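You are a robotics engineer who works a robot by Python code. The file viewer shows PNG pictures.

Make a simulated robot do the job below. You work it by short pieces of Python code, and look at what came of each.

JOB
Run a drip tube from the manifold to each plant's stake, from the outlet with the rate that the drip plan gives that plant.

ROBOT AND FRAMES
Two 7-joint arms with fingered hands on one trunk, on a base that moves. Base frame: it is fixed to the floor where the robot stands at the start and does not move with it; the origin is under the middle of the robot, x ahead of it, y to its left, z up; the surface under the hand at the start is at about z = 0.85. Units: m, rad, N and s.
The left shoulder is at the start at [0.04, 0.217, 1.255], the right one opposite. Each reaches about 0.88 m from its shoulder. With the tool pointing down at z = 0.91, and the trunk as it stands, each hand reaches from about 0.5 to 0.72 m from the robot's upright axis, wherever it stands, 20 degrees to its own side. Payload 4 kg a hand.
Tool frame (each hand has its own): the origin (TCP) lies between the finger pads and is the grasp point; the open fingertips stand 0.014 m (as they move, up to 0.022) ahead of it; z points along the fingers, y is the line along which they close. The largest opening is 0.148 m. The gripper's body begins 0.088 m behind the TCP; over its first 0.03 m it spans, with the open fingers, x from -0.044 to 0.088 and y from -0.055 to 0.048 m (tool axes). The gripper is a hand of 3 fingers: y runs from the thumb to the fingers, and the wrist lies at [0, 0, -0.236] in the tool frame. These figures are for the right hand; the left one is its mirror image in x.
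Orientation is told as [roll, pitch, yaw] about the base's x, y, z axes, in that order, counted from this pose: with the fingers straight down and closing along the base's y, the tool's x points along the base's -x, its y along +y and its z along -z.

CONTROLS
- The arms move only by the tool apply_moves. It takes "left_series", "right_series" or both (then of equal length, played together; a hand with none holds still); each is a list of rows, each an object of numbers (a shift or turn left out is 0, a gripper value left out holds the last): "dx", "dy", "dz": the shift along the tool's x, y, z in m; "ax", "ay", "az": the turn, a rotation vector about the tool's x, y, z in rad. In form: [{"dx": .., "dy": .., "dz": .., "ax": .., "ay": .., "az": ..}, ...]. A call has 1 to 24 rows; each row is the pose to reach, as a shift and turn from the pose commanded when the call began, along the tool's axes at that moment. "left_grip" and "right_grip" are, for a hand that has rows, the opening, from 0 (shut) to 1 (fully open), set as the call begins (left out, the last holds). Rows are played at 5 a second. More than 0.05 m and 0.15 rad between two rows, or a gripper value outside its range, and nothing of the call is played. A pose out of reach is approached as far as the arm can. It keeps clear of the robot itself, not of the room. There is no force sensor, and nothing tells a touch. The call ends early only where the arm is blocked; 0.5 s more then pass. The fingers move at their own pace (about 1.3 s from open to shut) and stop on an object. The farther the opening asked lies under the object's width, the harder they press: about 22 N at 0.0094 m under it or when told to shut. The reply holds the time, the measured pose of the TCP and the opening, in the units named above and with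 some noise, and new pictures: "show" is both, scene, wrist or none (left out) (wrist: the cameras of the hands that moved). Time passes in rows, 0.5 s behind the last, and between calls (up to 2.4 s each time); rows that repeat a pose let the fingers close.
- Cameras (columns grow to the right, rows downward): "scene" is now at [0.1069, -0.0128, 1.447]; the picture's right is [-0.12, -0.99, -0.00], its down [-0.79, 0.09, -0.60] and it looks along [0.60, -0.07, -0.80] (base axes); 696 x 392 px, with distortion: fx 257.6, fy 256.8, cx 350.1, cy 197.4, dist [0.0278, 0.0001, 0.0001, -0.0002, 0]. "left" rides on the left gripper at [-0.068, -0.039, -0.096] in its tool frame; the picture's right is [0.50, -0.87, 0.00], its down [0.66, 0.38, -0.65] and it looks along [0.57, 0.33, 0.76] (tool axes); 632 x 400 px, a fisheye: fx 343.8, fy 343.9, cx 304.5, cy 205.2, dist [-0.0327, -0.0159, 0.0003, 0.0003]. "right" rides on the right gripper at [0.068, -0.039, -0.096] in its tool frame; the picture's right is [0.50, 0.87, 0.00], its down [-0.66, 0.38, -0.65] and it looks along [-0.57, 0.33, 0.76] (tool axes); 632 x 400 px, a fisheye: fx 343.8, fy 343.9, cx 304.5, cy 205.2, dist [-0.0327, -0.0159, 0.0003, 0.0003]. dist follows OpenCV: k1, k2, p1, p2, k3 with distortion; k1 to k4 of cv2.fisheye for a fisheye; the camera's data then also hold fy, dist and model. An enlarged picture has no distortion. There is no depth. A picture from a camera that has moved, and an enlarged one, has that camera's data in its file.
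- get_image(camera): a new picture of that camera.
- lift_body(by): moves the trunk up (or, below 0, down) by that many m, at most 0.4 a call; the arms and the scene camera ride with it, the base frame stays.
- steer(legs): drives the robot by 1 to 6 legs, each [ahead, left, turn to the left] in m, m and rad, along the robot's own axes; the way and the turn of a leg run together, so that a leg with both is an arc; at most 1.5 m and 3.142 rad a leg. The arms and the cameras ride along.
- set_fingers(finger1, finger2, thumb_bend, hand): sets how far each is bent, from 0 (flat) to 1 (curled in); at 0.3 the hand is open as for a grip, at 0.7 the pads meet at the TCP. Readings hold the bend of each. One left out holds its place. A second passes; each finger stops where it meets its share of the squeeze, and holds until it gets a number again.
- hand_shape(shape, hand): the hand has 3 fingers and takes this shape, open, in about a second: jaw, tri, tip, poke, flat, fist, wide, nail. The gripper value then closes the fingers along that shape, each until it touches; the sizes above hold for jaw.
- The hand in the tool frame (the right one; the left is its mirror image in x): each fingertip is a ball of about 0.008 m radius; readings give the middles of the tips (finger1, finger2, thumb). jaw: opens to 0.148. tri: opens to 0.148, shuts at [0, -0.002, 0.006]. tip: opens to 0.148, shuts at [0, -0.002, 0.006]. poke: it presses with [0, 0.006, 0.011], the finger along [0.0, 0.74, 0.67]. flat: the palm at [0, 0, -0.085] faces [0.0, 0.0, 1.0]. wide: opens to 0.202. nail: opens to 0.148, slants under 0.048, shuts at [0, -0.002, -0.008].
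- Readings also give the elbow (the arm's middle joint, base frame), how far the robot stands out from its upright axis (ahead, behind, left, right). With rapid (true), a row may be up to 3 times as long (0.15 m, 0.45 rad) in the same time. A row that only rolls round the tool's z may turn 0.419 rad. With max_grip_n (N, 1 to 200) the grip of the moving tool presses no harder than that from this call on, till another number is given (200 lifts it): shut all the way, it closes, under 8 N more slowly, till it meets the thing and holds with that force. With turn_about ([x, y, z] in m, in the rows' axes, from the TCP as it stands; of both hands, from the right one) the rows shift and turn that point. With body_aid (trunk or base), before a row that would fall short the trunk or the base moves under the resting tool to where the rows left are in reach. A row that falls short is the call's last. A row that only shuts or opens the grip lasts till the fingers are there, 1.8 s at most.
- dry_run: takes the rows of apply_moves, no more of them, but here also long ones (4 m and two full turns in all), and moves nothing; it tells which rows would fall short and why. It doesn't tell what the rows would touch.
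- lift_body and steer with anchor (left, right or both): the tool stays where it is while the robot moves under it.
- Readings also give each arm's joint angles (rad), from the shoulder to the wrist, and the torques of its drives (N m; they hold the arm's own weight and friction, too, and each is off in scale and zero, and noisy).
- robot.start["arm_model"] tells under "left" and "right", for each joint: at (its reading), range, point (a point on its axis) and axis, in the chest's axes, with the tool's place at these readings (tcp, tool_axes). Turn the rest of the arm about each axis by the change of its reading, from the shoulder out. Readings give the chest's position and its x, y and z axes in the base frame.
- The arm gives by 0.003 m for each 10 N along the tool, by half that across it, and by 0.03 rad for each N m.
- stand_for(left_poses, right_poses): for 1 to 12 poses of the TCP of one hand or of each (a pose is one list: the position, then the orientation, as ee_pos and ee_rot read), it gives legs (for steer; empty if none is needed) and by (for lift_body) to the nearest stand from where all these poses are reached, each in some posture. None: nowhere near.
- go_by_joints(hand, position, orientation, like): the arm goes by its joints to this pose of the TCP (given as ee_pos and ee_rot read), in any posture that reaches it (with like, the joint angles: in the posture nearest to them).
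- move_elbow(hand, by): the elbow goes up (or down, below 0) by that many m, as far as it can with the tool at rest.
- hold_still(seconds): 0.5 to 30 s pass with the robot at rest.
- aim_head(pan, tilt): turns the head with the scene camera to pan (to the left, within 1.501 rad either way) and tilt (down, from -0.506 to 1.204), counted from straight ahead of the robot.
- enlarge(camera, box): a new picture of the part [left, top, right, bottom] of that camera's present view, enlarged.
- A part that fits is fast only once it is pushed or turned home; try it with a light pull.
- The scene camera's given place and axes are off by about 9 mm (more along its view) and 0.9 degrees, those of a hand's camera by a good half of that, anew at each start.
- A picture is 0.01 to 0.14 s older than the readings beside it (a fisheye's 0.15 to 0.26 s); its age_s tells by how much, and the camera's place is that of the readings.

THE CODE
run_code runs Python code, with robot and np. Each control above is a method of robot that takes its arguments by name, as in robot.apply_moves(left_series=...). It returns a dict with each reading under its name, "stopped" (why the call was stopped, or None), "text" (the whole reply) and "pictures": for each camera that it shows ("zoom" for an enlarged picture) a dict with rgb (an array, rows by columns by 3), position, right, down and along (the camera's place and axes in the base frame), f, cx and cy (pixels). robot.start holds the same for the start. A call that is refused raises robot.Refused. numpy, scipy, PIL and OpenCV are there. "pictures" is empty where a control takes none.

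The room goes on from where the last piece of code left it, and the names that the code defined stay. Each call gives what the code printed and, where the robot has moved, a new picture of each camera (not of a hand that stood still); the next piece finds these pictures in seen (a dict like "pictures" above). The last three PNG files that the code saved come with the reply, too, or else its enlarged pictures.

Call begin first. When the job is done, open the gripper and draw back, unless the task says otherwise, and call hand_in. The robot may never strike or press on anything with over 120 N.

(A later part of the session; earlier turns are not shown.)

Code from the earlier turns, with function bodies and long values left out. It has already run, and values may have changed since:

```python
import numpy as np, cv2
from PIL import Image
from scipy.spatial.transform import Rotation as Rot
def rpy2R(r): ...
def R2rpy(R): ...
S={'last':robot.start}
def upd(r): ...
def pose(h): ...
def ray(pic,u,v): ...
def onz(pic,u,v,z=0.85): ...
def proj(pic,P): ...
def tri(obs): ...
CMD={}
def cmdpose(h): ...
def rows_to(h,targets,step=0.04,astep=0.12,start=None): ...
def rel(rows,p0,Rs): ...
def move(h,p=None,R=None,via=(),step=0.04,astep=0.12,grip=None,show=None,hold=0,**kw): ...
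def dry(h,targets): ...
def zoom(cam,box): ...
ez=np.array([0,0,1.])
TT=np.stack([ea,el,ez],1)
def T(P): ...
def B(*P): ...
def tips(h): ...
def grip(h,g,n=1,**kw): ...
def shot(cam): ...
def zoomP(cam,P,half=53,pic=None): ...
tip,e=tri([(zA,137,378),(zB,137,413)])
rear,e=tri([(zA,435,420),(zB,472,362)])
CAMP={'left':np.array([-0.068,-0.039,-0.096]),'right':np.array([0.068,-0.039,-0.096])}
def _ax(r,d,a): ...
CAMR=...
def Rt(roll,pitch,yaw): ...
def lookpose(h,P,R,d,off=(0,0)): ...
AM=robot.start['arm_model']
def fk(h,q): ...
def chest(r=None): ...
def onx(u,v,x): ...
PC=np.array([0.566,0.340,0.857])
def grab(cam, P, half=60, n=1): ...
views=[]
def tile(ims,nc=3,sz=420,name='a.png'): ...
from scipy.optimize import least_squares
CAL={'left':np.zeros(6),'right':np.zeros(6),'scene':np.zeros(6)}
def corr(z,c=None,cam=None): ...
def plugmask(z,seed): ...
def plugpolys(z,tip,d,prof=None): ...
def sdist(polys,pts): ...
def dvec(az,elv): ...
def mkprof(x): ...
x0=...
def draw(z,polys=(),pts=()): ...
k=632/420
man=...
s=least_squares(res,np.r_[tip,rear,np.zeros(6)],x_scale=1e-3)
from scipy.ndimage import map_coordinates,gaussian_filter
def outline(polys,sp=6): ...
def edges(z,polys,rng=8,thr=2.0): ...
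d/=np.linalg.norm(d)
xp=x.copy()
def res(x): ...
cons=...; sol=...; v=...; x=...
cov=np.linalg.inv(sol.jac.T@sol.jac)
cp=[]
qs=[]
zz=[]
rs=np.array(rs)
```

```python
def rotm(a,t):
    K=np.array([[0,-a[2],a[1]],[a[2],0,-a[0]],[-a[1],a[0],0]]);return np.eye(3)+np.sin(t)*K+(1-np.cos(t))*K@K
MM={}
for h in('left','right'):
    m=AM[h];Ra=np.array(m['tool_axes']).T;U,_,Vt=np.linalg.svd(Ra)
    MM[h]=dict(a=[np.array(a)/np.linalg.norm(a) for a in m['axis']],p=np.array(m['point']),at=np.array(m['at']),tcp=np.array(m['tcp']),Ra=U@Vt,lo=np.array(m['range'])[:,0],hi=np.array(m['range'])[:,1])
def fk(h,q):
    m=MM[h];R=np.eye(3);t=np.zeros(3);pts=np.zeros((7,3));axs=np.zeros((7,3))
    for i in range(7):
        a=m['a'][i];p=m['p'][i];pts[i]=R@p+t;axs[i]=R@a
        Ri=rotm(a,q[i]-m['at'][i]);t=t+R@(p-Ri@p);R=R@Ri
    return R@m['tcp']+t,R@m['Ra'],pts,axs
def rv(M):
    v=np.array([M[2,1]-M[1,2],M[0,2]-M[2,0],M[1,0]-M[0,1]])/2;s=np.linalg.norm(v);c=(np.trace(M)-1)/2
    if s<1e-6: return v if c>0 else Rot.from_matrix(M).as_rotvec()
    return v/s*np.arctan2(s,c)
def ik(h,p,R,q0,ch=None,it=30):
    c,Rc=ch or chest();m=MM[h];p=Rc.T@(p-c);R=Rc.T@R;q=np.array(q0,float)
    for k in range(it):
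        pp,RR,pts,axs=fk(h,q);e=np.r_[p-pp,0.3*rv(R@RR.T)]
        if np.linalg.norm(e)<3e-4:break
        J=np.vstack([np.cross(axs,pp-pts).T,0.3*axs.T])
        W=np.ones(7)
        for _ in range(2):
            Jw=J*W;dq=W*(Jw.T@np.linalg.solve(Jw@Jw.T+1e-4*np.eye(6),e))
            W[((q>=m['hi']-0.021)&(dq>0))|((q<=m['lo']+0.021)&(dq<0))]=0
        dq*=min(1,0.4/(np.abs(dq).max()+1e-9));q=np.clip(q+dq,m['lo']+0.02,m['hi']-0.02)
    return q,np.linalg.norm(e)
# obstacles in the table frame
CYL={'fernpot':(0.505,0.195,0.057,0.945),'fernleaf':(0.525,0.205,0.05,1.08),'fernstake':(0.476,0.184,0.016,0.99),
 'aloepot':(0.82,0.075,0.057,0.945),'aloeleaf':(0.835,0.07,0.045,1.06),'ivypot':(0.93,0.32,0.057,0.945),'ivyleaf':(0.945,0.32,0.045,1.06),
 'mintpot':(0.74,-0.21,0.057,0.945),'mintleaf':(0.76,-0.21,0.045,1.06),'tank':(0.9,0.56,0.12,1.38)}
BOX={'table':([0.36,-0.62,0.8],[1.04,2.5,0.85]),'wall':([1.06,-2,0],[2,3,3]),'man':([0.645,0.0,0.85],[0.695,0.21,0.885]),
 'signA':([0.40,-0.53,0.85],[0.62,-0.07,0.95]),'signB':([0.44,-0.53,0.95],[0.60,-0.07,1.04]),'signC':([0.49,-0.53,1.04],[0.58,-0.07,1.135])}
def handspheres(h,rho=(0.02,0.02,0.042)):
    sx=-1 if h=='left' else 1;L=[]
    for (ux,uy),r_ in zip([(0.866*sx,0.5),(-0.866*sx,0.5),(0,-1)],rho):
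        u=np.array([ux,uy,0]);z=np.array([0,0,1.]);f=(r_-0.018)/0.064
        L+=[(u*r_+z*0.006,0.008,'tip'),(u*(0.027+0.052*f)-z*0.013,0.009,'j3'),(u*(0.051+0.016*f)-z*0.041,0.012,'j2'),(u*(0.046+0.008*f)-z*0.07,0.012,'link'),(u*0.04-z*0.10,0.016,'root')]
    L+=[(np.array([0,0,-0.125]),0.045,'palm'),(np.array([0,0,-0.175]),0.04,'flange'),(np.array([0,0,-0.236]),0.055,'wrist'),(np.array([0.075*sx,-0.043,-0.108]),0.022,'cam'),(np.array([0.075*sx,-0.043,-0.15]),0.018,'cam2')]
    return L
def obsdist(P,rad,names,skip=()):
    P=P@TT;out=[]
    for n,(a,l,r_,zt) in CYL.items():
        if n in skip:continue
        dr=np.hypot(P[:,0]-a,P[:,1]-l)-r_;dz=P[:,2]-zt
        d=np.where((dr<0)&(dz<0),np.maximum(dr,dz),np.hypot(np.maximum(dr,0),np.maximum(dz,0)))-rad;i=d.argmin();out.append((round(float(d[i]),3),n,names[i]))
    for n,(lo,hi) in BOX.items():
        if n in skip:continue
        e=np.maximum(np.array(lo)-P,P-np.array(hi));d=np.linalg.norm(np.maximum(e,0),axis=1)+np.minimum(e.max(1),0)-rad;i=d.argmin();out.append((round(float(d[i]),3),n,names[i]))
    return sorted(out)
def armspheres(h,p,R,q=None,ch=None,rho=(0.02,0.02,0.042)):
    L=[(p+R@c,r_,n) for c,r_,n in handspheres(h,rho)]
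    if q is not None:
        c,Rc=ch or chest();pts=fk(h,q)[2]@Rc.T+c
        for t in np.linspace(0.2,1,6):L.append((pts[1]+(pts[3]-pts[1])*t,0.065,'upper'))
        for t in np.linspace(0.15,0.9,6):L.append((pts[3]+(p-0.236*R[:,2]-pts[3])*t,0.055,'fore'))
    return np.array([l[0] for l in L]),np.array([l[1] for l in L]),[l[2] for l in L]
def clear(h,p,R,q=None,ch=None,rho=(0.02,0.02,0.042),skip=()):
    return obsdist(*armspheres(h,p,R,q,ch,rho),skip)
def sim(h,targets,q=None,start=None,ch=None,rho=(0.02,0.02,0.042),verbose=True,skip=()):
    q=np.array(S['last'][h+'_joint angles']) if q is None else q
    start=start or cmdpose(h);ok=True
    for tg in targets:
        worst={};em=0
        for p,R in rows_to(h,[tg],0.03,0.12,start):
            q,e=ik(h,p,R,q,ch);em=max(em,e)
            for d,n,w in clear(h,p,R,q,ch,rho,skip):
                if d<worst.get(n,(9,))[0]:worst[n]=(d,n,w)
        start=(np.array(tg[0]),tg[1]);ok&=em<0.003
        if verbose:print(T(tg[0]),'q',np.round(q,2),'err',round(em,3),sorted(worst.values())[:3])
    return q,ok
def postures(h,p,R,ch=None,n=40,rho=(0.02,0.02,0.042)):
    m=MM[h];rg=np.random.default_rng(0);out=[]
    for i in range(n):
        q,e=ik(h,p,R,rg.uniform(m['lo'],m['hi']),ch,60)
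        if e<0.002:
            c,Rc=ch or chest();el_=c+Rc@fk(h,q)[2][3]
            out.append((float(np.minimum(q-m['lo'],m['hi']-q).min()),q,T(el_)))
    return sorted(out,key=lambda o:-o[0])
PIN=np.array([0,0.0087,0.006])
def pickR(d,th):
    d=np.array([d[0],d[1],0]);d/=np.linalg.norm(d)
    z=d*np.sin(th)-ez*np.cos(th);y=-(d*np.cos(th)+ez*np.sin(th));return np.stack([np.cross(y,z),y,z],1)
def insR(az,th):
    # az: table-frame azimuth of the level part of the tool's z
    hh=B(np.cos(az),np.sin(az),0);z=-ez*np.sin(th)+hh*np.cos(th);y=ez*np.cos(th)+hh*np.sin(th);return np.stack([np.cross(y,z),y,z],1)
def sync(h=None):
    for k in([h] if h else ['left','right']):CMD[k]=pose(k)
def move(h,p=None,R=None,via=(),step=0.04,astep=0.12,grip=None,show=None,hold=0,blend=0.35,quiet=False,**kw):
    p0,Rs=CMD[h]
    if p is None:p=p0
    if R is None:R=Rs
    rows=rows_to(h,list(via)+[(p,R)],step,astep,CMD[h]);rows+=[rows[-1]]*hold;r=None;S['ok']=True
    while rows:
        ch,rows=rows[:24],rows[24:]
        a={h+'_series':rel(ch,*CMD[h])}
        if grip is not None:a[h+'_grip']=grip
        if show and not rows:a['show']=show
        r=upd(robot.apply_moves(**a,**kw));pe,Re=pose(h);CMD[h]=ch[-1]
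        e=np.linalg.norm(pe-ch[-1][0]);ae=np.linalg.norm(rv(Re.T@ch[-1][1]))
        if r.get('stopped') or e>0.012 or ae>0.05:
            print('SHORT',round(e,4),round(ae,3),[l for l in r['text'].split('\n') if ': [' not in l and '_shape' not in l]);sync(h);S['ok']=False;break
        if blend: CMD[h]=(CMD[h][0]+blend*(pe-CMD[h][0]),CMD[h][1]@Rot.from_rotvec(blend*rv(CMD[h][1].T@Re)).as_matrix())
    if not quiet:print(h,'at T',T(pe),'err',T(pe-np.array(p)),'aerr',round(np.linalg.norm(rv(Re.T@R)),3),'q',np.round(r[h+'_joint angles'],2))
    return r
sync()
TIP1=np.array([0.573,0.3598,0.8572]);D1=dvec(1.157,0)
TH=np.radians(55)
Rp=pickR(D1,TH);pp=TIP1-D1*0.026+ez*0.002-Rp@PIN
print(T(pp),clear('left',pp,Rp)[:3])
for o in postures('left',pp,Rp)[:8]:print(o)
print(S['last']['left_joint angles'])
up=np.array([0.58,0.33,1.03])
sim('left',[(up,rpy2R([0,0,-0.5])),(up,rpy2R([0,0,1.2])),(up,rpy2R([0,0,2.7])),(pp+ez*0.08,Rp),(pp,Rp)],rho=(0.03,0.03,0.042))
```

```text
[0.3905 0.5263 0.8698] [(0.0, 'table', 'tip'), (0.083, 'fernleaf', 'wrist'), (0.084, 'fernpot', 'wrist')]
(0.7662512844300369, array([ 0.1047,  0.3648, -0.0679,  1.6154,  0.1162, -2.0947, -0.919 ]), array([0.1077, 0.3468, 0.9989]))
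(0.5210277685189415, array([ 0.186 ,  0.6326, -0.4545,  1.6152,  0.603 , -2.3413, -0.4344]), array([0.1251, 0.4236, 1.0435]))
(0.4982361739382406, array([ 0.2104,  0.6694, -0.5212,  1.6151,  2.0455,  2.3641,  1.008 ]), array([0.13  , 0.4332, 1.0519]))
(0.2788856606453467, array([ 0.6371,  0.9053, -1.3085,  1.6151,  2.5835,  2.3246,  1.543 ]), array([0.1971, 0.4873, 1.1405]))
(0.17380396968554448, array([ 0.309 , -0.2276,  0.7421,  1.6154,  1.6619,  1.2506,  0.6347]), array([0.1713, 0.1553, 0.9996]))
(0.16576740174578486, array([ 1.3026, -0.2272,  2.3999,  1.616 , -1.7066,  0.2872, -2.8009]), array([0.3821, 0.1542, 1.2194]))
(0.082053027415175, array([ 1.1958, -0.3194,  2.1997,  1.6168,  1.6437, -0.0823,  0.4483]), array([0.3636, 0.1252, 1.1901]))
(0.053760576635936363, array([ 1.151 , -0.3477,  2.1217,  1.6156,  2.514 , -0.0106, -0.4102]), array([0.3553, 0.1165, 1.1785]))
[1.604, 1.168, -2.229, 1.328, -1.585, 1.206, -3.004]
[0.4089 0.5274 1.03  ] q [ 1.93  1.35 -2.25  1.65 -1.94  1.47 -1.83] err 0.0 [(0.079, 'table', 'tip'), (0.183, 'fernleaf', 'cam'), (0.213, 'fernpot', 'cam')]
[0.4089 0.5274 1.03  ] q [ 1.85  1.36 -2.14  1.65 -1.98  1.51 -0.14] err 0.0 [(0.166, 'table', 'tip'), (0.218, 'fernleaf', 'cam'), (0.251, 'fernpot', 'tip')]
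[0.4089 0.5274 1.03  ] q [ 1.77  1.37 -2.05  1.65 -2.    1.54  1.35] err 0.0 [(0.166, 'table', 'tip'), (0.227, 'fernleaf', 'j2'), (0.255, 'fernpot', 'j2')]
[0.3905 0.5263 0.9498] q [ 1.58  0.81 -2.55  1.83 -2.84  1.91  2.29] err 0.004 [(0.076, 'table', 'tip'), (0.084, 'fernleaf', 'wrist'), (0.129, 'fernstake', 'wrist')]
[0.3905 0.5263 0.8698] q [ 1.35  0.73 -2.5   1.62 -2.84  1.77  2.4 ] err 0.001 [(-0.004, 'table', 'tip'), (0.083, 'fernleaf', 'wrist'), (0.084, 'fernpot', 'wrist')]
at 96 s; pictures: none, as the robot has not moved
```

```python
def dry(h,targets):
    r=robot.dry_run(**{h+'_series':rel(targets,*CMD[h])});print(r['text']);return r
move('left',up,rpy2R([0,0,-0.5]))
r=upd(robot.steer(legs=[[-0.10,0,0]]));sync()
move('left',up,rpy2R([0,0,2.7]),via=[(up,rpy2R([0,0,1.0]))],astep=0.14)
r=upd(robot.set_fingers(finger1=0.6,finger2=0.6,thumb_bend=0.5,hand='left'));tips('left')
dry('left',[(pp+ez*0.08,Rp),(pp,Rp)])
sim('left',[(pp+ez*0.08,Rp),(pp,Rp)])
move('left',pp+ez*0.04,Rp,via=[(pp+ez*0.10,Rp)])
v=grab('left',PC,80)
zs=grab('scene',PC,58)
```

```text
left at T [0.4094 0.5282 1.0307] err [0.0005 0.0009 0.0007] aerr 0.006 q [ 1.84  1.38 -2.1   1.66 -2.    1.55 -1.86]
left at T [0.4045 0.528  1.0331] err [-0.0044  0.0007  0.0031] aerr 0.003 q [ 1.55  1.13 -1.76  1.25 -2.    1.62  1.17]
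left fingers 0.0483 [0.6, 0.6, 0.5] [[-0.0233, 0.0133, 0.0057], [0.0234, 0.0134, 0.0061], [0.0008, -0.0452, 0.0064]]
every row is in reach
left fingertips at the last pose, as now bent (base frame): [[0.539, 0.344, 0.857], [0.581, 0.325, 0.857], [0.573, 0.365, 0.905]]
[0.3905 0.5263 0.9498] q [ 1.44  0.74 -2.26  1.45 -2.84  1.89  1.98] err 0.0 [(0.08, 'table', 'tip'), (0.084, 'fernleaf', 'wrist'), (0.129, 'fernstake', 'wrist')]
[0.3905 0.5263 0.8698] q [ 1.23  0.65 -2.19  1.19 -2.83  1.74  2.04] err 0.0 [(0.0, 'table', 'tip'), (0.083, 'fernleaf', 'wrist'), (0.084, 'fernpot', 'wrist')]
left at T [0.3903 0.5257 0.911 ] err [-0.0002 -0.0006  0.0012] aerr 0.008 q [ 1.33  0.72 -2.21  1.36 -2.86  1.84  2.02]
at 112 s; pictures: scene, right, left, 131_zoom.png, 133_zoom.png
```

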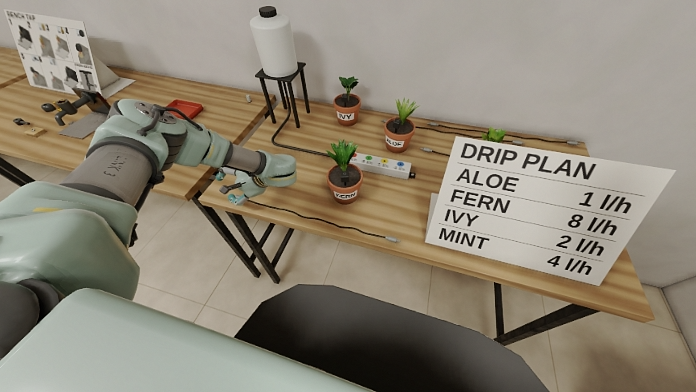

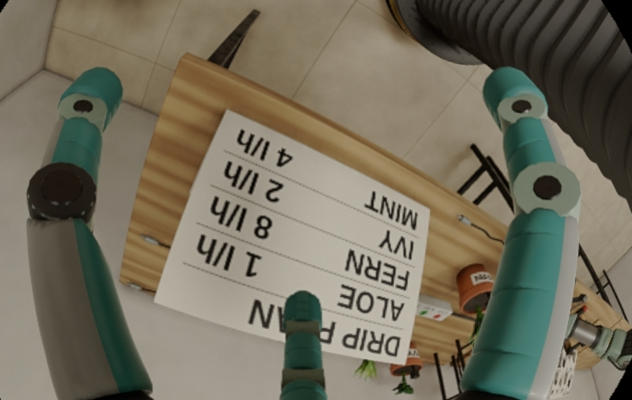

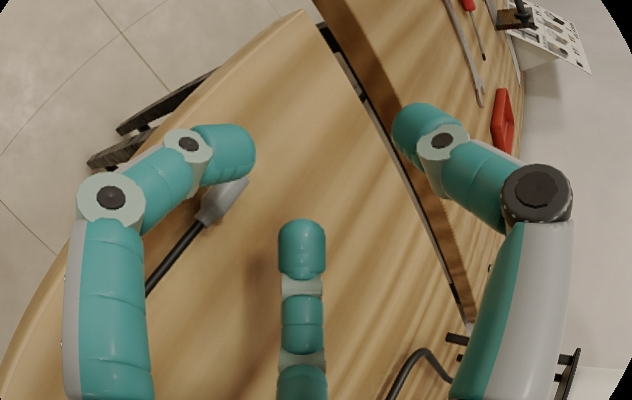

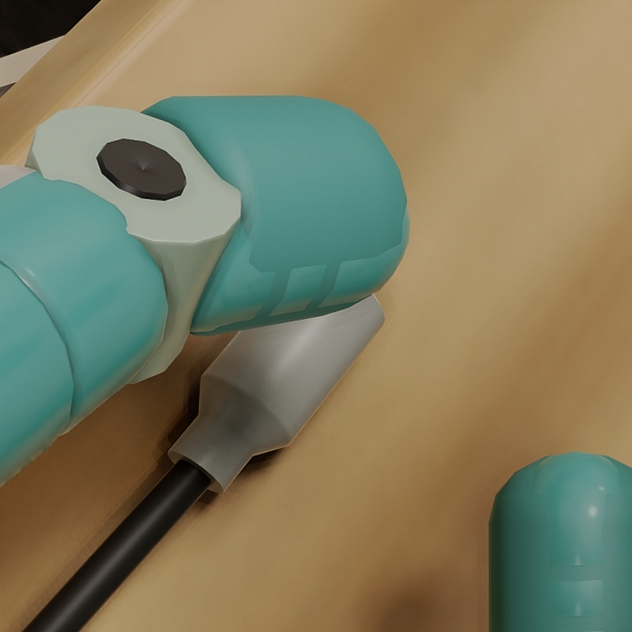

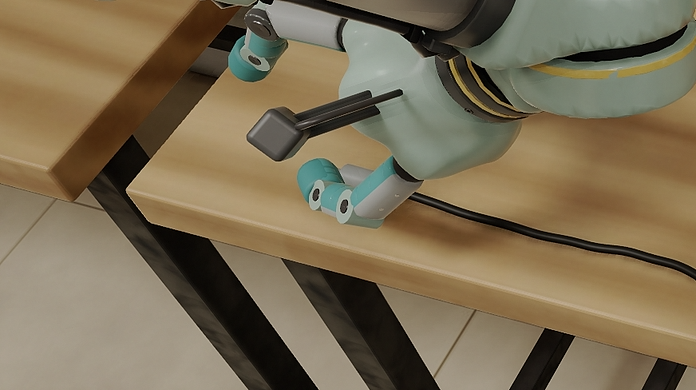

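```python
def toolview(z):
    # the picture's camera in the tool frame (calibrated), free of reading noise
    h=z['cam'];c=CAL[h];Rz=_ax(z['right'],z['down'],z['along'])
    Rn=CAMR[h]@Rot.from_rotvec(c[3:]).as_matrix()@z['camR'].T@Rz
    o=dict(z);o.update(position=CAMP[h]+CAMR[h]@c[:3],right=Rn[:,0],down=Rn[:,1],along=Rn[:,2]);return o
def atpose(zt,p,R):
    o=dict(zt);o.update(position=p+R@zt['position'],right=R@zt['right'],down=R@zt['down'],along=R@zt['along']);return o
def bestpose(z):
    # blend of commanded pose and the camera's own reading
    h=z['cam'];Rm=z['camR']@CAMR[h].T;pm=z['camp']-Rm@CAMP[h];p,R=CMD[h]
    return p+0.4*(pm-p),R@Rot.from_rotvec(0.4*rv(R.T@Rm)).as_matrix()
move('left',pp+ez*0.012,Rp,step=0.01)
v=grab('left',PC,80)
vw=atpose(toolview(v),*bestpose(v))
im=draw(v,plugpolys(vw,TIP1,D1))
for P in([-0.015,0.0087,0.006],[0.015,0.0087,0.006],[-0.023,0.0133,0.006],[0.023,0.0133,0.006]):
    u=proj(toolview(v),P);cv2.circle(im,(int(u[0]),int(u[1])),int(0.008*v['f']/np.linalg.norm(P-toolview(v)['position'])),(0,0,255),1)
Image.fromarray(im).save('a.png')
```

```text
left at T [0.3883 0.5267 0.8826] err [-0.0022  0.0004  0.0008] aerr 0.006 q [ 1.25  0.69 -2.18  1.27 -2.86  1.78  2.04]
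at 114 s; pictures: scene, left, a.png
```

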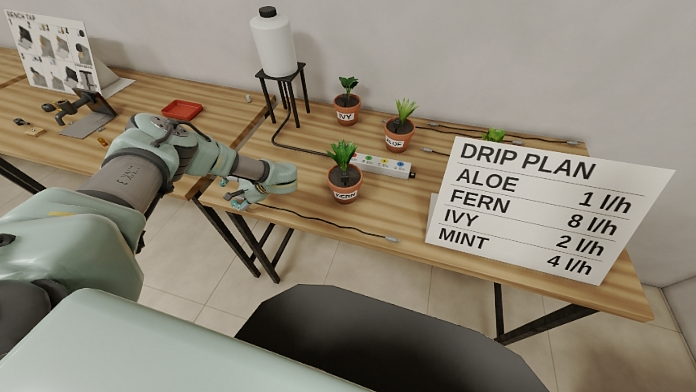

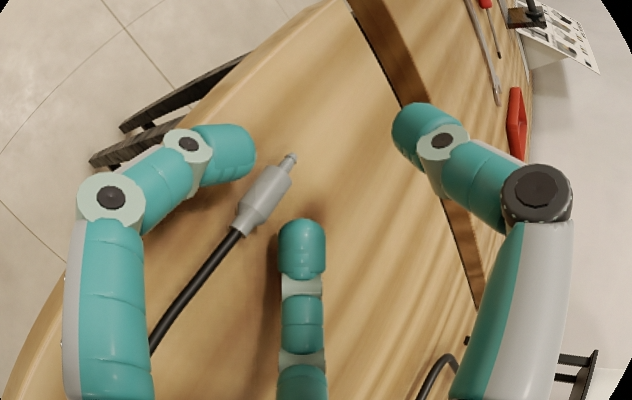

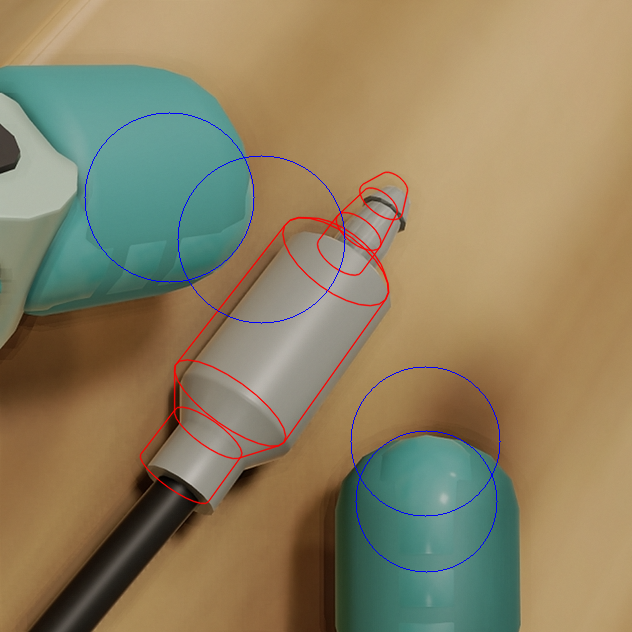

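```python
def fing(h,f=None,t=None,f1=None,f2=None):
    a={}
    if f is not None:a.update(finger1=f,finger2=f)
    if f1 is not None:a['finger1']=f1
    if f2 is not None:a['finger2']=f2
    if t is not None:a['thumb_bend']=t
    r=upd(robot.set_fingers(hand=h,**a));print(h,'bend',r[h+'_bend'],r[h+'_fingertips']);return r
def nudge(h,d,R=None,step=0.004,**kw):
    return move(h,CMD[h][0]+np.array(d,float),R,step=step,blend=0,**kw)
def inhand(h):
    z=zoom(h,[215,70,395,250]);pic=shot(h);z['cam']=h;z['full']=pic;z['camR']=_ax(pic['right'],pic['down'],pic['along']);z['camp']=np.array(pic['position']);return z
L=[]
fing('left',0.615);nudge('left',-ez*0.008);L.append(inhand('left'))
fing('left',0.63);nudge('left',-ez*0.003);L.append(inhand('left'))
fing('left',0.72);L.append(inhand('left'))
tile([l['rgb'] for l in L],3,500)
```

```text
left bend [0.61, 0.61, 0.5] [[-0.0209, 0.0118, 0.0063], [0.0221, 0.0122, 0.0067], [0.0008, -0.0452, 0.0064]]
left at T [0.3899 0.5273 0.876 ] err [0.0002 0.0008 0.0019] aerr 0.004 q [ 1.23  0.68 -2.17  1.24 -2.86  1.77  2.05]
left bend [0.63, 0.63, 0.5] [[-0.0187, 0.0102, 0.0062], [0.0187, 0.0113, 0.0058], [0.0008, -0.0452, 0.0064]]
left at T [0.3889 0.5262 0.8719] err [-0.0008 -0.0002  0.0008] aerr 0.004 q [ 1.23  0.67 -2.17  1.23 -2.86  1.76  2.05]
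left bend [0.69, 0.69, 0.5] [[-0.0105, 0.0015, 0.0059], [0.0105, 0.0032, 0.0072], [0.0008, -0.0452, 0.0064]]
at 118 s; pictures: scene, left, a.png
```

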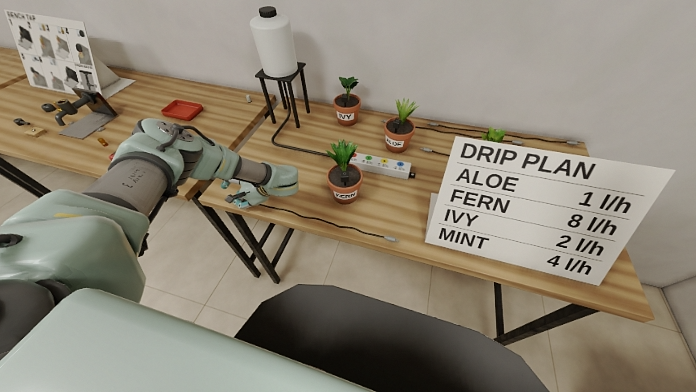

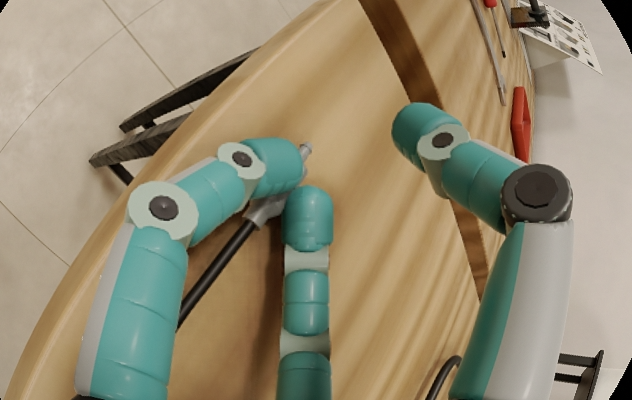

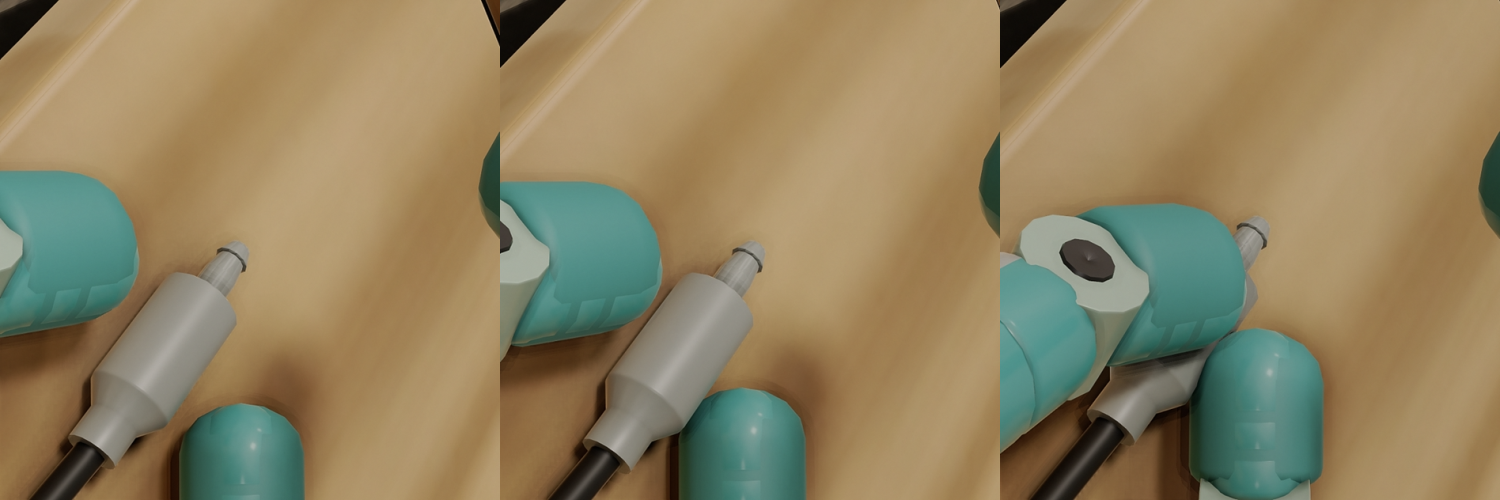

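```python
def fitplug(zs,tip,d,prior=None,rngs=(14,8,4),show=None):
    # zs: calibrated views in one frame; prior(tip,d) gives extra residuals
    a=np.cross(d,[0.3,0.2,0.9]);a/=np.linalg.norm(a);b=np.cross(d,a)
    def un(x):
        dd=d+a*x[3]+b*x[4];return x[:3],dd/np.linalg.norm(dd)
    x=np.r_[tip,0,0]
    for rng in rngs:
        cons=[edges(z,plugpolys(z,*un(x)),rng) for z in zs]
        def res(x):
            t,dd=un(x);o=[sdist(plugpolys(z,t,dd),c)*0.7 for z,c in zip(zs,cons) if len(c)]
            o.append((x-np.r_[tip,0,0])/[0.01,0.01,0.01,0.3,0.3])
            if prior:o.append(prior(t,dd))
            return np.concatenate(o)
        s=least_squares(res,x,loss='cauchy',x_scale=[1e-3]*3+[0.02]*2,max_nfev=25);x=s.x
    t,dd=un(x);sd=np.sqrt(np.diag(np.linalg.pinv(s.jac.T@s.jac)))
    return t,dd,dict(n=[len(c) for c in cons],med=round(float(np.median(np.abs(s.fun)))/0.7,2),sd=sd,ims=[draw(z,plugpolys(z,t,dd),c) for z,c in zip(zs,cons)])
def initplug(z,ut,ur,d0):
    # tip and rear pixels, rough direction
    o,w1=ray(z,*ut);_,w2=ray(z,*ur)
    s=np.linalg.lstsq(np.stack([w1,-w2],1),np.array(d0)*0.044,rcond=None)[0]
    t=o+w1*s[0];r=o+w2*s[1];return t,(t-r)/np.linalg.norm(t-r)
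fing('left',0.615)
dT=np.array([0,-np.cos(TH),np.sin(TH)]);upT=np.array([0,-np.sin(TH),-np.cos(TH)])
ims=[]
for z,ut,ur in [(v,(395,195),(180,485)),(L[0],(234*1.264,250*1.264),(93*1.264,450*1.264)),(L[1],(250*1.264,250*1.264),(108*1.264,452*1.264))]:
    zt=toolview(z);t,d=initplug(zt,ut,ur,dT);t,d,o=fitplug([zt],t,d)
    print('tip',t,'dir',d,'rel to pinch: along',(t-PIN)@dT,'up',(t-d*0.026-PIN)@upT,'x',(t-d*0.026)[0],o['n'],o['med'],o['sd']);ims+=o['ims']
tile(ims,3,450)
```

```text
left bend [0.61, 0.61, 0.5] [[-0.0207, 0.0117, 0.0055], [0.0203, 0.0125, 0.0063], [0.0008, -0.0452, 0.0064]]
tip [0.0036 0.0062 0.0367] dir [-0.0119 -0.5916  0.8062] rel to pinch: along 0.02657138169745065 up -0.016112991604106515 x 0.003921198489231791 [156] 0.08 [0.0001 0.0001 0.0002 0.0017 0.0083]
tip [0.0026 0.0018 0.033 ] dir [-0.0112 -0.5907  0.8068] rel to pinch: along 0.02611351246306676 up -0.010367435867164921 x 0.002886565849536117 [138] 0.04 [0.0001 0.0001 0.0002 0.0021 0.0106]
tip [ 0.0028 -0.0012  0.0308] dir [-0.0095 -0.5871  0.8094] rel to pinch: along 0.026003256366734367 up -0.006501825764120686 x 0.002997723721262241 [140] 0.15 [0.0002 0.0001 0.0003 0.0022 0.0098]
at 119 s; pictures: scene, left, a.png
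```

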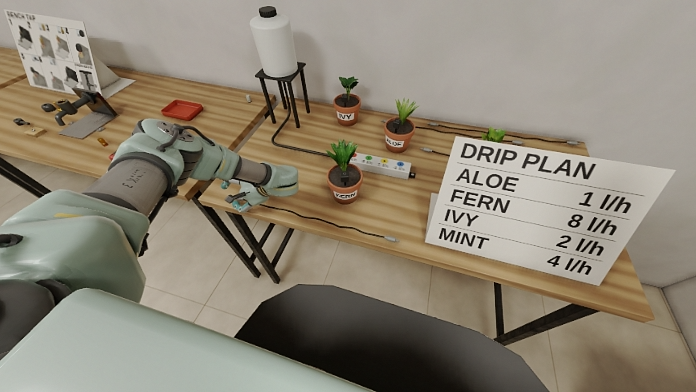

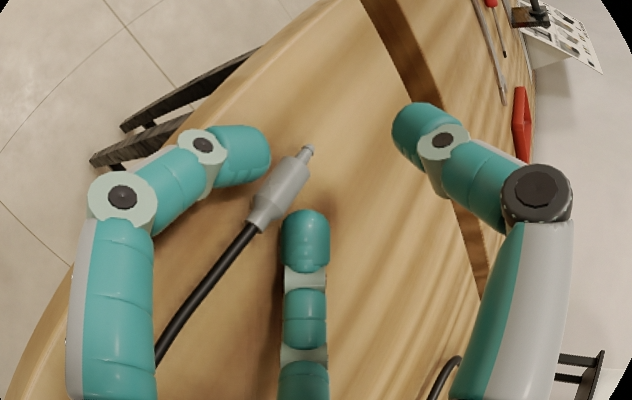

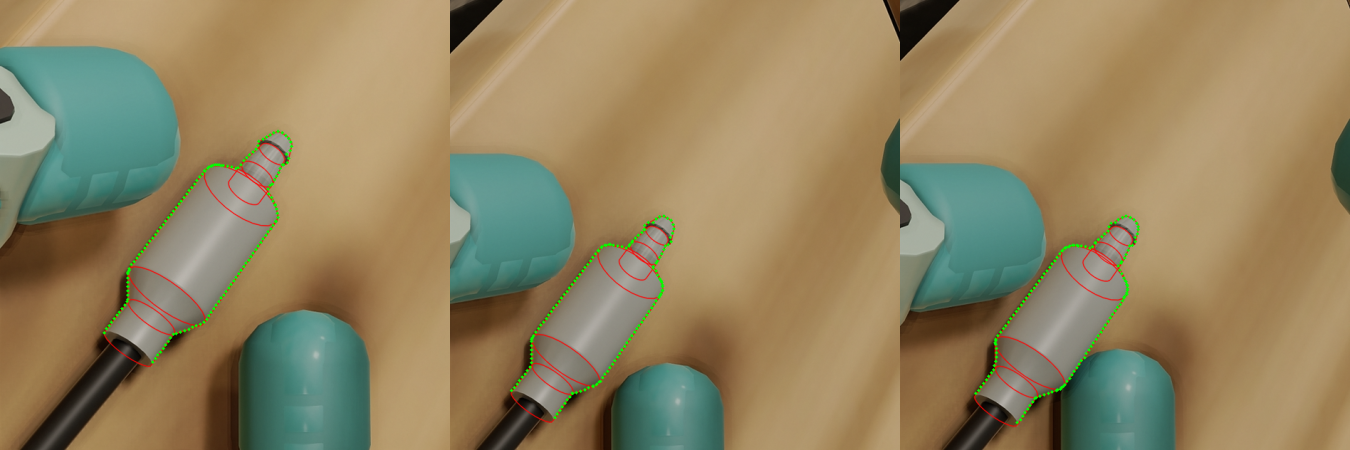

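```python
def track(h,t,d,rngs=(25,14,8,4)):
    z=inhand(h);zt=toolview(z);t,d,o=fitplug([zt],t,d,rngs=rngs);return t,d,o,z
def rep(t,d,o,th=None):
    th=TH if th is None else th
    dT=np.array([0,-np.cos(th),np.sin(th)]);upT=np.array([0,-np.sin(th),-np.cos(th)]);s=(t-PIN)@d;c=t-d*s
    print('tip',t,'theta',round(np.degrees(np.arctan2(d[2],-d[1])),1),'side',round(np.degrees(np.arcsin(d[0])),1),'along',round(s,4),'up',round((c-PIN)@upT,4),'x',round(c[0],4),o['n'],o['med'])
ims=[]
t,d,o,z=track('left',t,d);rep(t,d,o)
for i in range(4):
    r=nudge('left',-ez*0.0015);print(r['left_fingertips'],r['left_joint torques'])
    t,d,o,z=track('left',t+upT*0.001,d);rep(t,d,o);ims+=o['ims']
tile(ims,4,380)
```

```text
tip [ 0.0011 -0.0041  0.0322] theta 54.0 side -0.6 along 0.0287 up -0.005 x 0.0014 [142] 0.05
left at T [0.3891 0.5267 0.8715] err [-0.0006  0.0003  0.0019] aerr 0.005 q [ 1.22  0.67 -2.17  1.23 -2.86  1.76  2.05]
[[-0.0211, 0.0099, 0.0051], [0.0203, 0.0125, 0.0063], [0.0008, -0.0452, 0.0064]] [14.51, 2.65, 3.18, 1.0, -0.18, 0.02, -0.03]
tip [ 0.0012 -0.0042  0.0319] theta 54.1 side -0.5 along 0.0285 up -0.0047 x 0.0014 [142] 0.1
left at T [0.3894 0.5271 0.8718] err [-0.0003  0.0006  0.0037] aerr 0.003 q [ 1.22  0.67 -2.17  1.23 -2.86  1.76  2.05]
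[[-0.0205, 0.0125, 0.0041], [0.0203, 0.0125, 0.0063], [0.0008, -0.0452, 0.0064]] [12.35, 2.1, 3.27, 1.31, 0.25, -0.27, 0.02]
tip [ 0.0012 -0.004   0.0317] theta 54.3 side -0.4 along 0.0283 up -0.0047 x 0.0014 [144] 0.13
left at T [0.3889 0.5263 0.871 ] err [-0.0007 -0.0001  0.0044] aerr 0.004 q [ 1.22  0.67 -2.17  1.22 -2.86  1.76  2.05]
[[-0.0196, 0.0102, 0.0062], [0.0227, 0.0105, 0.0058], [0.0008, -0.0452, 0.0064]] [12.37, 2.46, 2.89, 1.76, 0.51, -0.41, -0.06]
tip [ 0.0016 -0.006   0.0318] theta 54.4 side -0.4 along 0.0295 up -0.003 x 0.0018 [143] 0.37
left at T [0.3899 0.5273 0.8704] err [0.0002 0.0008 0.0053] aerr 0.008 q [ 1.22  0.67 -2.16  1.22 -2.86  1.75  2.05]
[[-0.0219, 0.011, 0.0048], [0.0198, 0.011, 0.0057], [0.0008, -0.0452, 0.0064]] [10.44, 2.22, 2.67, 2.81, 0.94, -0.62, -0.01]
tip [ 0.0008 -0.0061  0.0313] theta 54.6 side -0.4 along 0.0292 up -0.0026 x 0.001 [144] 0.13
at 122 s; pictures: scene, a.png
```

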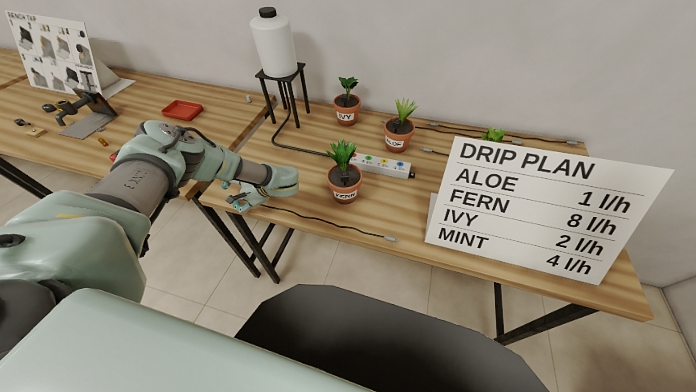

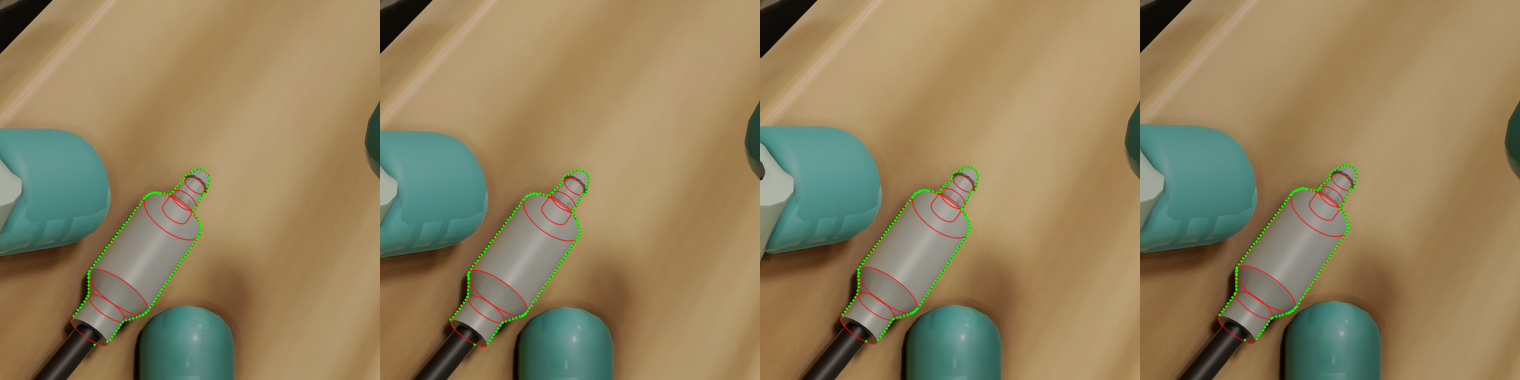

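```python
ims=[]
for f in(0.635,0.655,0.675,0.72):
    r=fing('left',f);print(r['left_joint torques'])
    t,d,o,z=track('left',t,d,(14,8,4));rep(t,d,o);ims+=o['ims']
tile(ims,4,380)
```

```text
left bend [0.66, 0.66, 0.5] [[-0.0141, 0.0104, 0.0043], [0.0147, 0.0092, 0.0042], [0.0008, -0.0452, 0.0064]]
[12.57, 1.7, 3.36, 1.99, 0.57, -0.51, -0.06]
tip [ 0.0011 -0.0022  0.0327] theta 63.0 side 0.2 along 0.0287 up -0.0024 x 0.001 [137] 0.57
left bend [0.65, 0.65, 0.5] [[-0.0152, 0.0107, 0.0032], [0.0138, 0.0109, 0.0049], [0.0008, -0.0452, 0.0064]]
[11.02, 0.89, 3.15, 3.01, 1.01, -0.49, -0.09]
tip [-0.0005 -0.006   0.0309] theta 54.2 side -2.5 along 0.0288 up -0.0027 x 0.0007 [123] 0.09
left bend [0.66, 0.67, 0.5] [[-0.0143, 0.0079, 0.0051], [0.0123, 0.0084, 0.0046], [0.0008, -0.0452, 0.0064]]
[12.84, 2.18, 3.25, 2.43, 0.49, -0.18, -0.01]
tip [-0.0007 -0.0094  0.0322] theta 53.2 side -0.8 along 0.0318 up -0.0012 x -0.0003 [121] 0.25
left bend [0.66, 0.67, 0.5] [[-0.0118, 0.0034, 0.0085], [0.0115, 0.0016, 0.0073], [0.0008, -0.0452, 0.0064]]
[14.6, 3.95, 3.19, 0.14, -0.36, 0.06, -0.01]
tip [-0.001  -0.0098  0.0285] theta 63.6 side 7.6 along 0.0279 up 0.0064 x -0.0047 [66] 0.76
at 127 s; pictures: scene, left, a.png
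```

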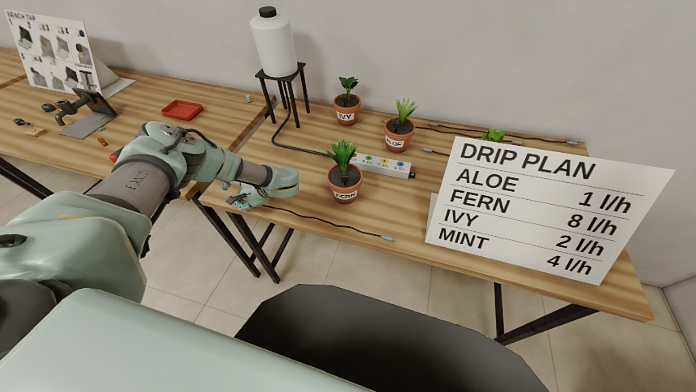

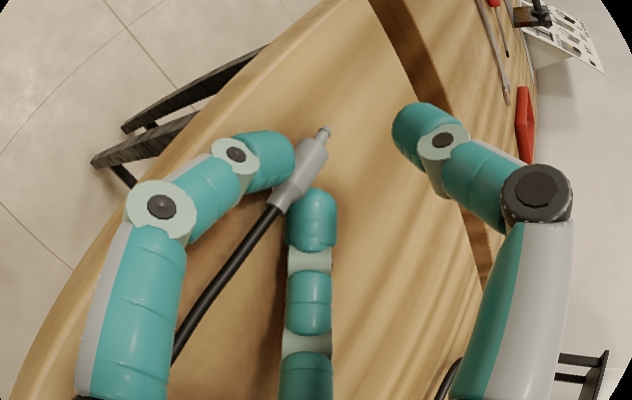

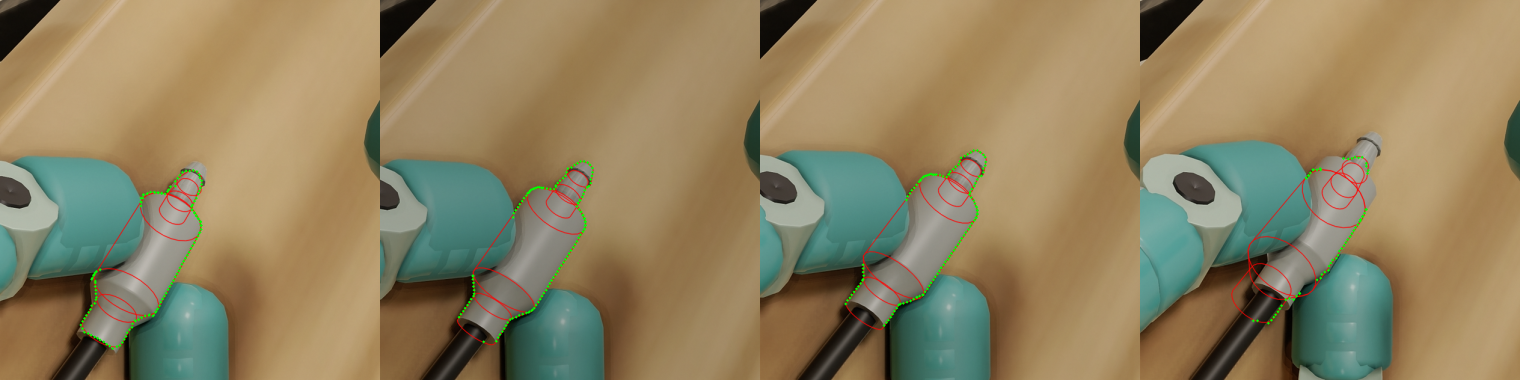

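```python
ims=[]
r=nudge('left',ez*0.012);z=inhand('left');ims.append(z['rgb']);print(r['left_fingertips'])
r=nudge('left',ez*0.04,step=0.01);z=inhand('left');ims.append(z['rgb']);print(r['left_fingertips'])
upd(robot.hold_still(seconds=5));z=inhand('left');ims.append(z['rgb']);tips('left')
tile(ims,3,500)
```

```text
left at T [0.3879 0.5272 0.8774] err [-0.0018  0.0008  0.0003] aerr 0.003 q [ 1.24  0.68 -2.18  1.25 -2.86  1.78  2.04]
[[-0.0118, 0.0034, 0.0085], [0.0115, 0.0016, 0.0073], [0.0008, -0.0452, 0.0064]]
left at T [0.3875 0.527  0.9161] err [-0.0022  0.0006 -0.001 ] aerr 0.003 q [ 1.35  0.74 -2.21  1.39 -2.88  1.86  2.01]
[[-0.0118, 0.0034, 0.0085], [0.0115, 0.0016, 0.0073], [0.0008, -0.0452, 0.0064]]
left fingers 0.0357 [0.66, 0.67, 0.5] [[-0.0118, 0.0034, 0.0085], [0.0115, 0.0016, 0.0073], [0.0008, -0.0452, 0.0064]]
at 134 s; pictures: scene, left, a.png
```

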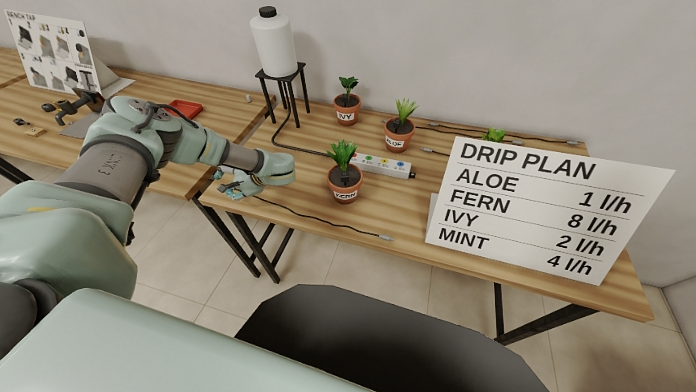

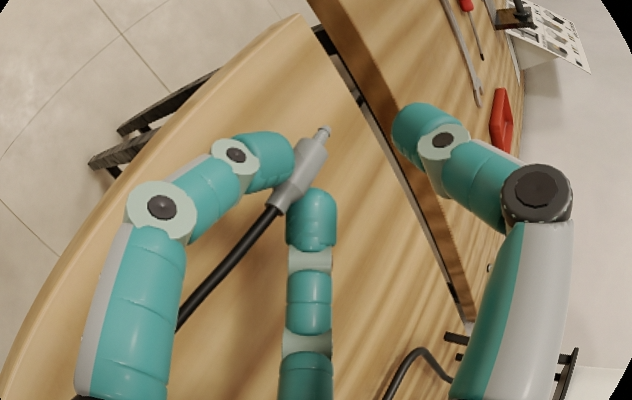

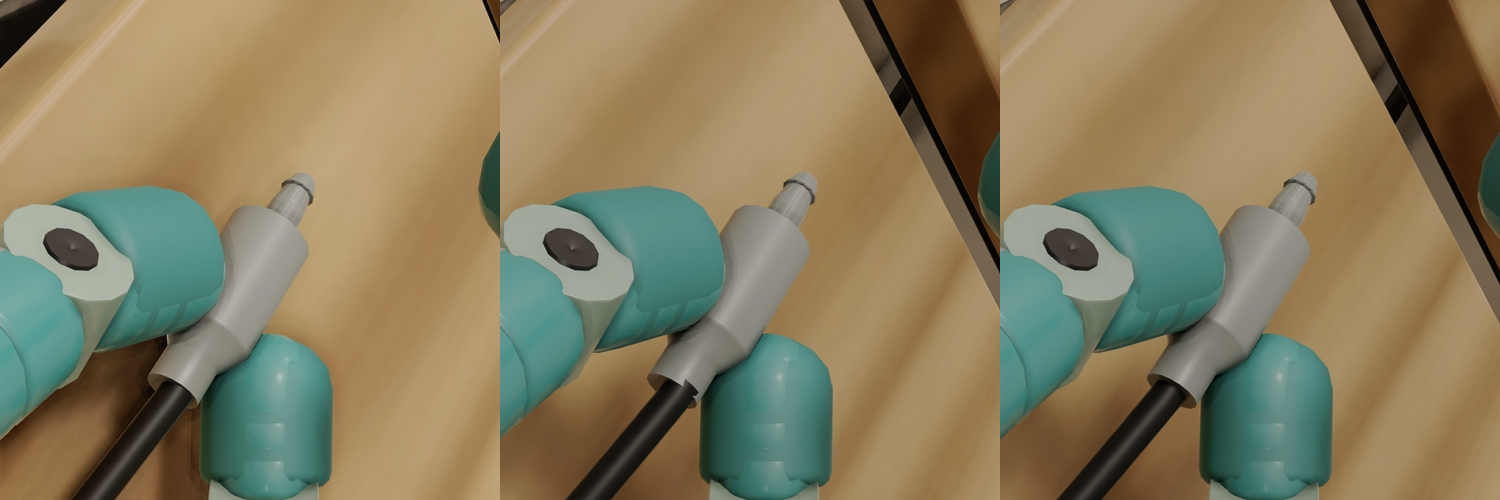

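```python
zt=toolview(z);t,d=initplug(zt,(300*1.264,183*1.264),(172*1.264,385*1.264),dT);t,d,o=fitplug([zt],t,d);rep(t,d,o)
Image.fromarray(o['ims'][0]).save('a.png')
HP={'left':(t,d)}
def insR2(h,az):
    # tool orientation that points the held plug straight down
    t,d=HP[h];th=np.arctan2(d[2],-d[1]);R=insR(az,th);w=R@d;a=np.cross(w,-ez)
    return Rot.from_rotvec(a/np.linalg.norm(a)*np.arcsin(np.linalg.norm(a))).as_matrix()@R if np.linalg.norm(a)>1e-6 else R
def tipat(h,P,az):
    R=insR2(h,az);return np.array(P)-R@HP[h][0],R
FS=B(0.476,0.184,0.99)
for azs in ([-1.57,-1.0,-0.5,0,0.4],[-1.57,-2.5,-3.5,-4.5,-5.3,-5.9]):
    print(azs)
    q,_=sim('left',[tipat('left',B(0.42,0.45,1.0),azs[0])]+[tipat('left',FS+ez*0.04,a) for a in azs])
```

```text
tip [ 0.0003 -0.0115  0.0378] theta 61.2 side 1.6 along 0.0376 up 0.0024 x -0.0008 [122] 0.62
[-1.57, -1.0, -0.5, 0, 0.4]
[0.4208 0.4581 1.0386] q [ 1.41  1.01 -1.63  0.89 -1.57  1.77  0.83] err 0.0 [(0.057, 'table', 'tip'), (0.09, 'fernleaf', 'wrist'), (0.135, 'fernstake', 'wrist')]
[0.4768 0.1921 1.0686] q [ 1.43  0.72 -1.53  1.29 -1.64  1.49  1.64] err 0.0 [(-0.021, 'fernleaf', 'tip'), (0.051, 'fernstake', 'tip'), (0.088, 'fernpot', 'tip')]
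[0.4723 0.1913 1.0686] q [ 1.39  0.85 -1.49  1.65 -1.9   1.22  2.58] err 0.0 [(-0.02, 'fernleaf', 'tip'), (0.051, 'fernstake', 'tip'), (0.09, 'fernpot', 'tip')]
[0.4693 0.1886 1.0686] q [ 0.94  0.71 -0.84  1.87 -2.69  1.78  2.98] err 0.0 [(-0.02, 'fernleaf', 'tip'), (0.051, 'fernstake', 'tip'), (0.09, 'fernpot', 'tip')]
[0.4679 0.1848 1.0686] q [ 0.91  0.62 -0.65  1.72 -2.84  2.03  2.98] err 0.09 [(-0.019, 'fernleaf', 'tip'), (0.051, 'fernstake', 'tip'), (0.091, 'fernpot', 'tip')]
[0.4682 0.1816 1.0686] q [ 1.09  0.57 -0.74  1.39 -2.84  2.15  2.98] err 0.177 [(-0.011, 'fernleaf', 'tip'), (0.051, 'fernstake', 'tip'), (0.091, 'fernpot', 'tip')]
[-1.57, -2.5, -3.5, -4.5, -5.3, -5.9]
[0.4208 0.4581 1.0386] q [ 1.41  1.01 -1.63  0.89 -1.57  1.77  0.83] err 0.0 [(0.057, 'table', 'tip'), (0.09, 'fernleaf', 'wrist'), (0.135, 'fernstake', 'wrist')]
[0.4768 0.1921 1.0686] q [ 1.43  0.72 -1.53  1.29 -1.64  1.49  1.64] err 0.0 [(-0.021, 'fernleaf', 'tip'), (0.051, 'fernstake', 'tip'), (0.088, 'fernpot', 'tip')]
[0.483  0.1882 1.0686] q [ 1.54  0.25 -1.91  0.45 -1.68  2.18  0.08] err 0.0 [(-0.042, 'fernleaf', 'tip'), (0.051, 'fernstake', 'tip'), (0.09, 'fernpot', 'tip')]
[0.4833 0.1804 1.0686] q [ 1.5  -0.12 -2.55  0.05 -1.65  2.47 -1.18] err 0.027 [(-0.045, 'fernleaf', 'tip'), (0.051, 'fernstake', 'tip'), (0.09, 'fernpot', 'tip')]
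[0.4769 0.1759 1.0686] q [ 1.81  0.06 -2.39  1.12 -1.75  1.74 -1.02] err 0.004 [(-0.019, 'fernleaf', 'tip'), (0.051, 'fernstake', 'tip'), (0.09, 'fernpot', 'tip')]
[0.4708 0.1777 1.0686] q [ 1.94  0.21 -2.4   1.65 -2.02  1.37 -1.14] err 0.0 [(-0.019, 'fernleaf', 'tip'), (0.051, 'fernstake', 'tip'), (0.09, 'fernpot', 'tip')]
[0.4682 0.1817 1.0686] q [ 2.01  0.36 -2.46  1.89 -2.26  1.07 -1.36] err 0.0 [(-0.013, 'fernleaf', 'tip'), (0.051, 'fernstake', 'tip'), (0.091, 'fernpot', 'tip')]
at 134 s; pictures: a.png
```

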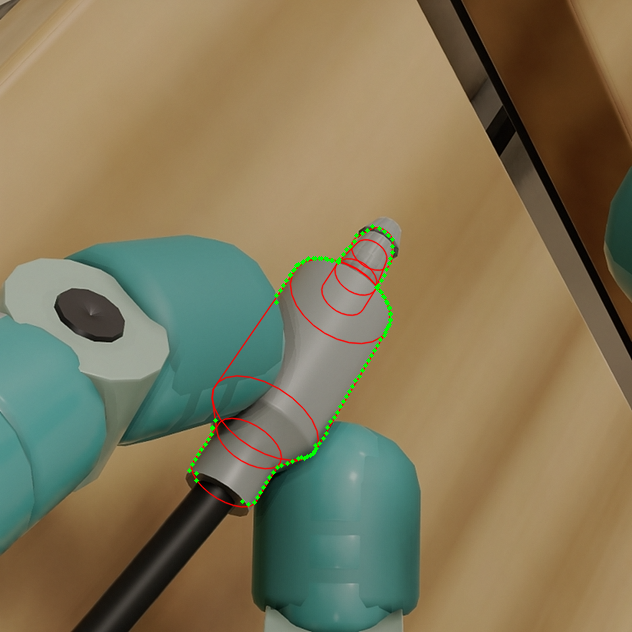

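```python
def fitms(zs,t,d,prior=None,rngs=(12,7,4,3),spread=0.14):
    w=t-zs[0]['position'];w/=np.linalg.norm(w);e=w-d*(w@d);e/=np.linalg.norm(e);best=None
    for k in(0,-1,1):
        dd=d+e*spread*k;dd/=np.linalg.norm(dd);tt=t-d*0.025+dd*0.025
        try: t2,d2,o=fitplug(zs,tt,dd,prior,rngs)
        except Exception as ex: continue
        sc_=sum((np.abs(sdist(plugpolys(z,t2,d2),edges(z,plugpolys(z,t2,d2),3)))<0.7).sum() for z in zs);o['score']=int(sc_)
        if best is None or sc_>best[2]['score']:best=(t2,d2,o)
    return best
def track(h,t=None,d=None,rngs=(12,7,4,3)):
    if t is None:t,d=HP[h]
    z=inhand(h);t,d,o=fitms([toolview(z)],t,d,rngs=rngs);return t,d,o,z
t,d,o=fitms([zt],t,d);rep(t,d,o);HP['left']=(t,d);ims=o['ims']
move('left',*tipat('left',B(0.42,0.42,1.02),-1.57),via=[(CMD['left'][0]+B(0,-0.05,0.07),CMD['left'][1])],step=0.02,astep=0.08)
t,d,o,z=track('left');rep(t,d,o);ims+=o['ims'];HP['left']=(t,d)
tile(ims,2,500)
zs=grab('scene',B(0.42,0.35,0.97),90)
```

```text
tip [-0.0011 -0.0134  0.037 ] theta 53.9 side -3.5 along 0.0381 up -0.0004 x 0.0012 [118] 0.18
left at T [0.4176 0.4331 1.0578] err [-0.0011  0.0021 -0.    ] aerr 0.005 q [ 1.38  1.11 -1.55  1.05 -1.44  1.69  0.88]
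tip [-0.0017 -0.016   0.0346] theta 48.3 side -3.7 along 0.0378 up -0.0005 x 0.0007 [124] 0.44
at 142 s; pictures: scene, left, a.png
```

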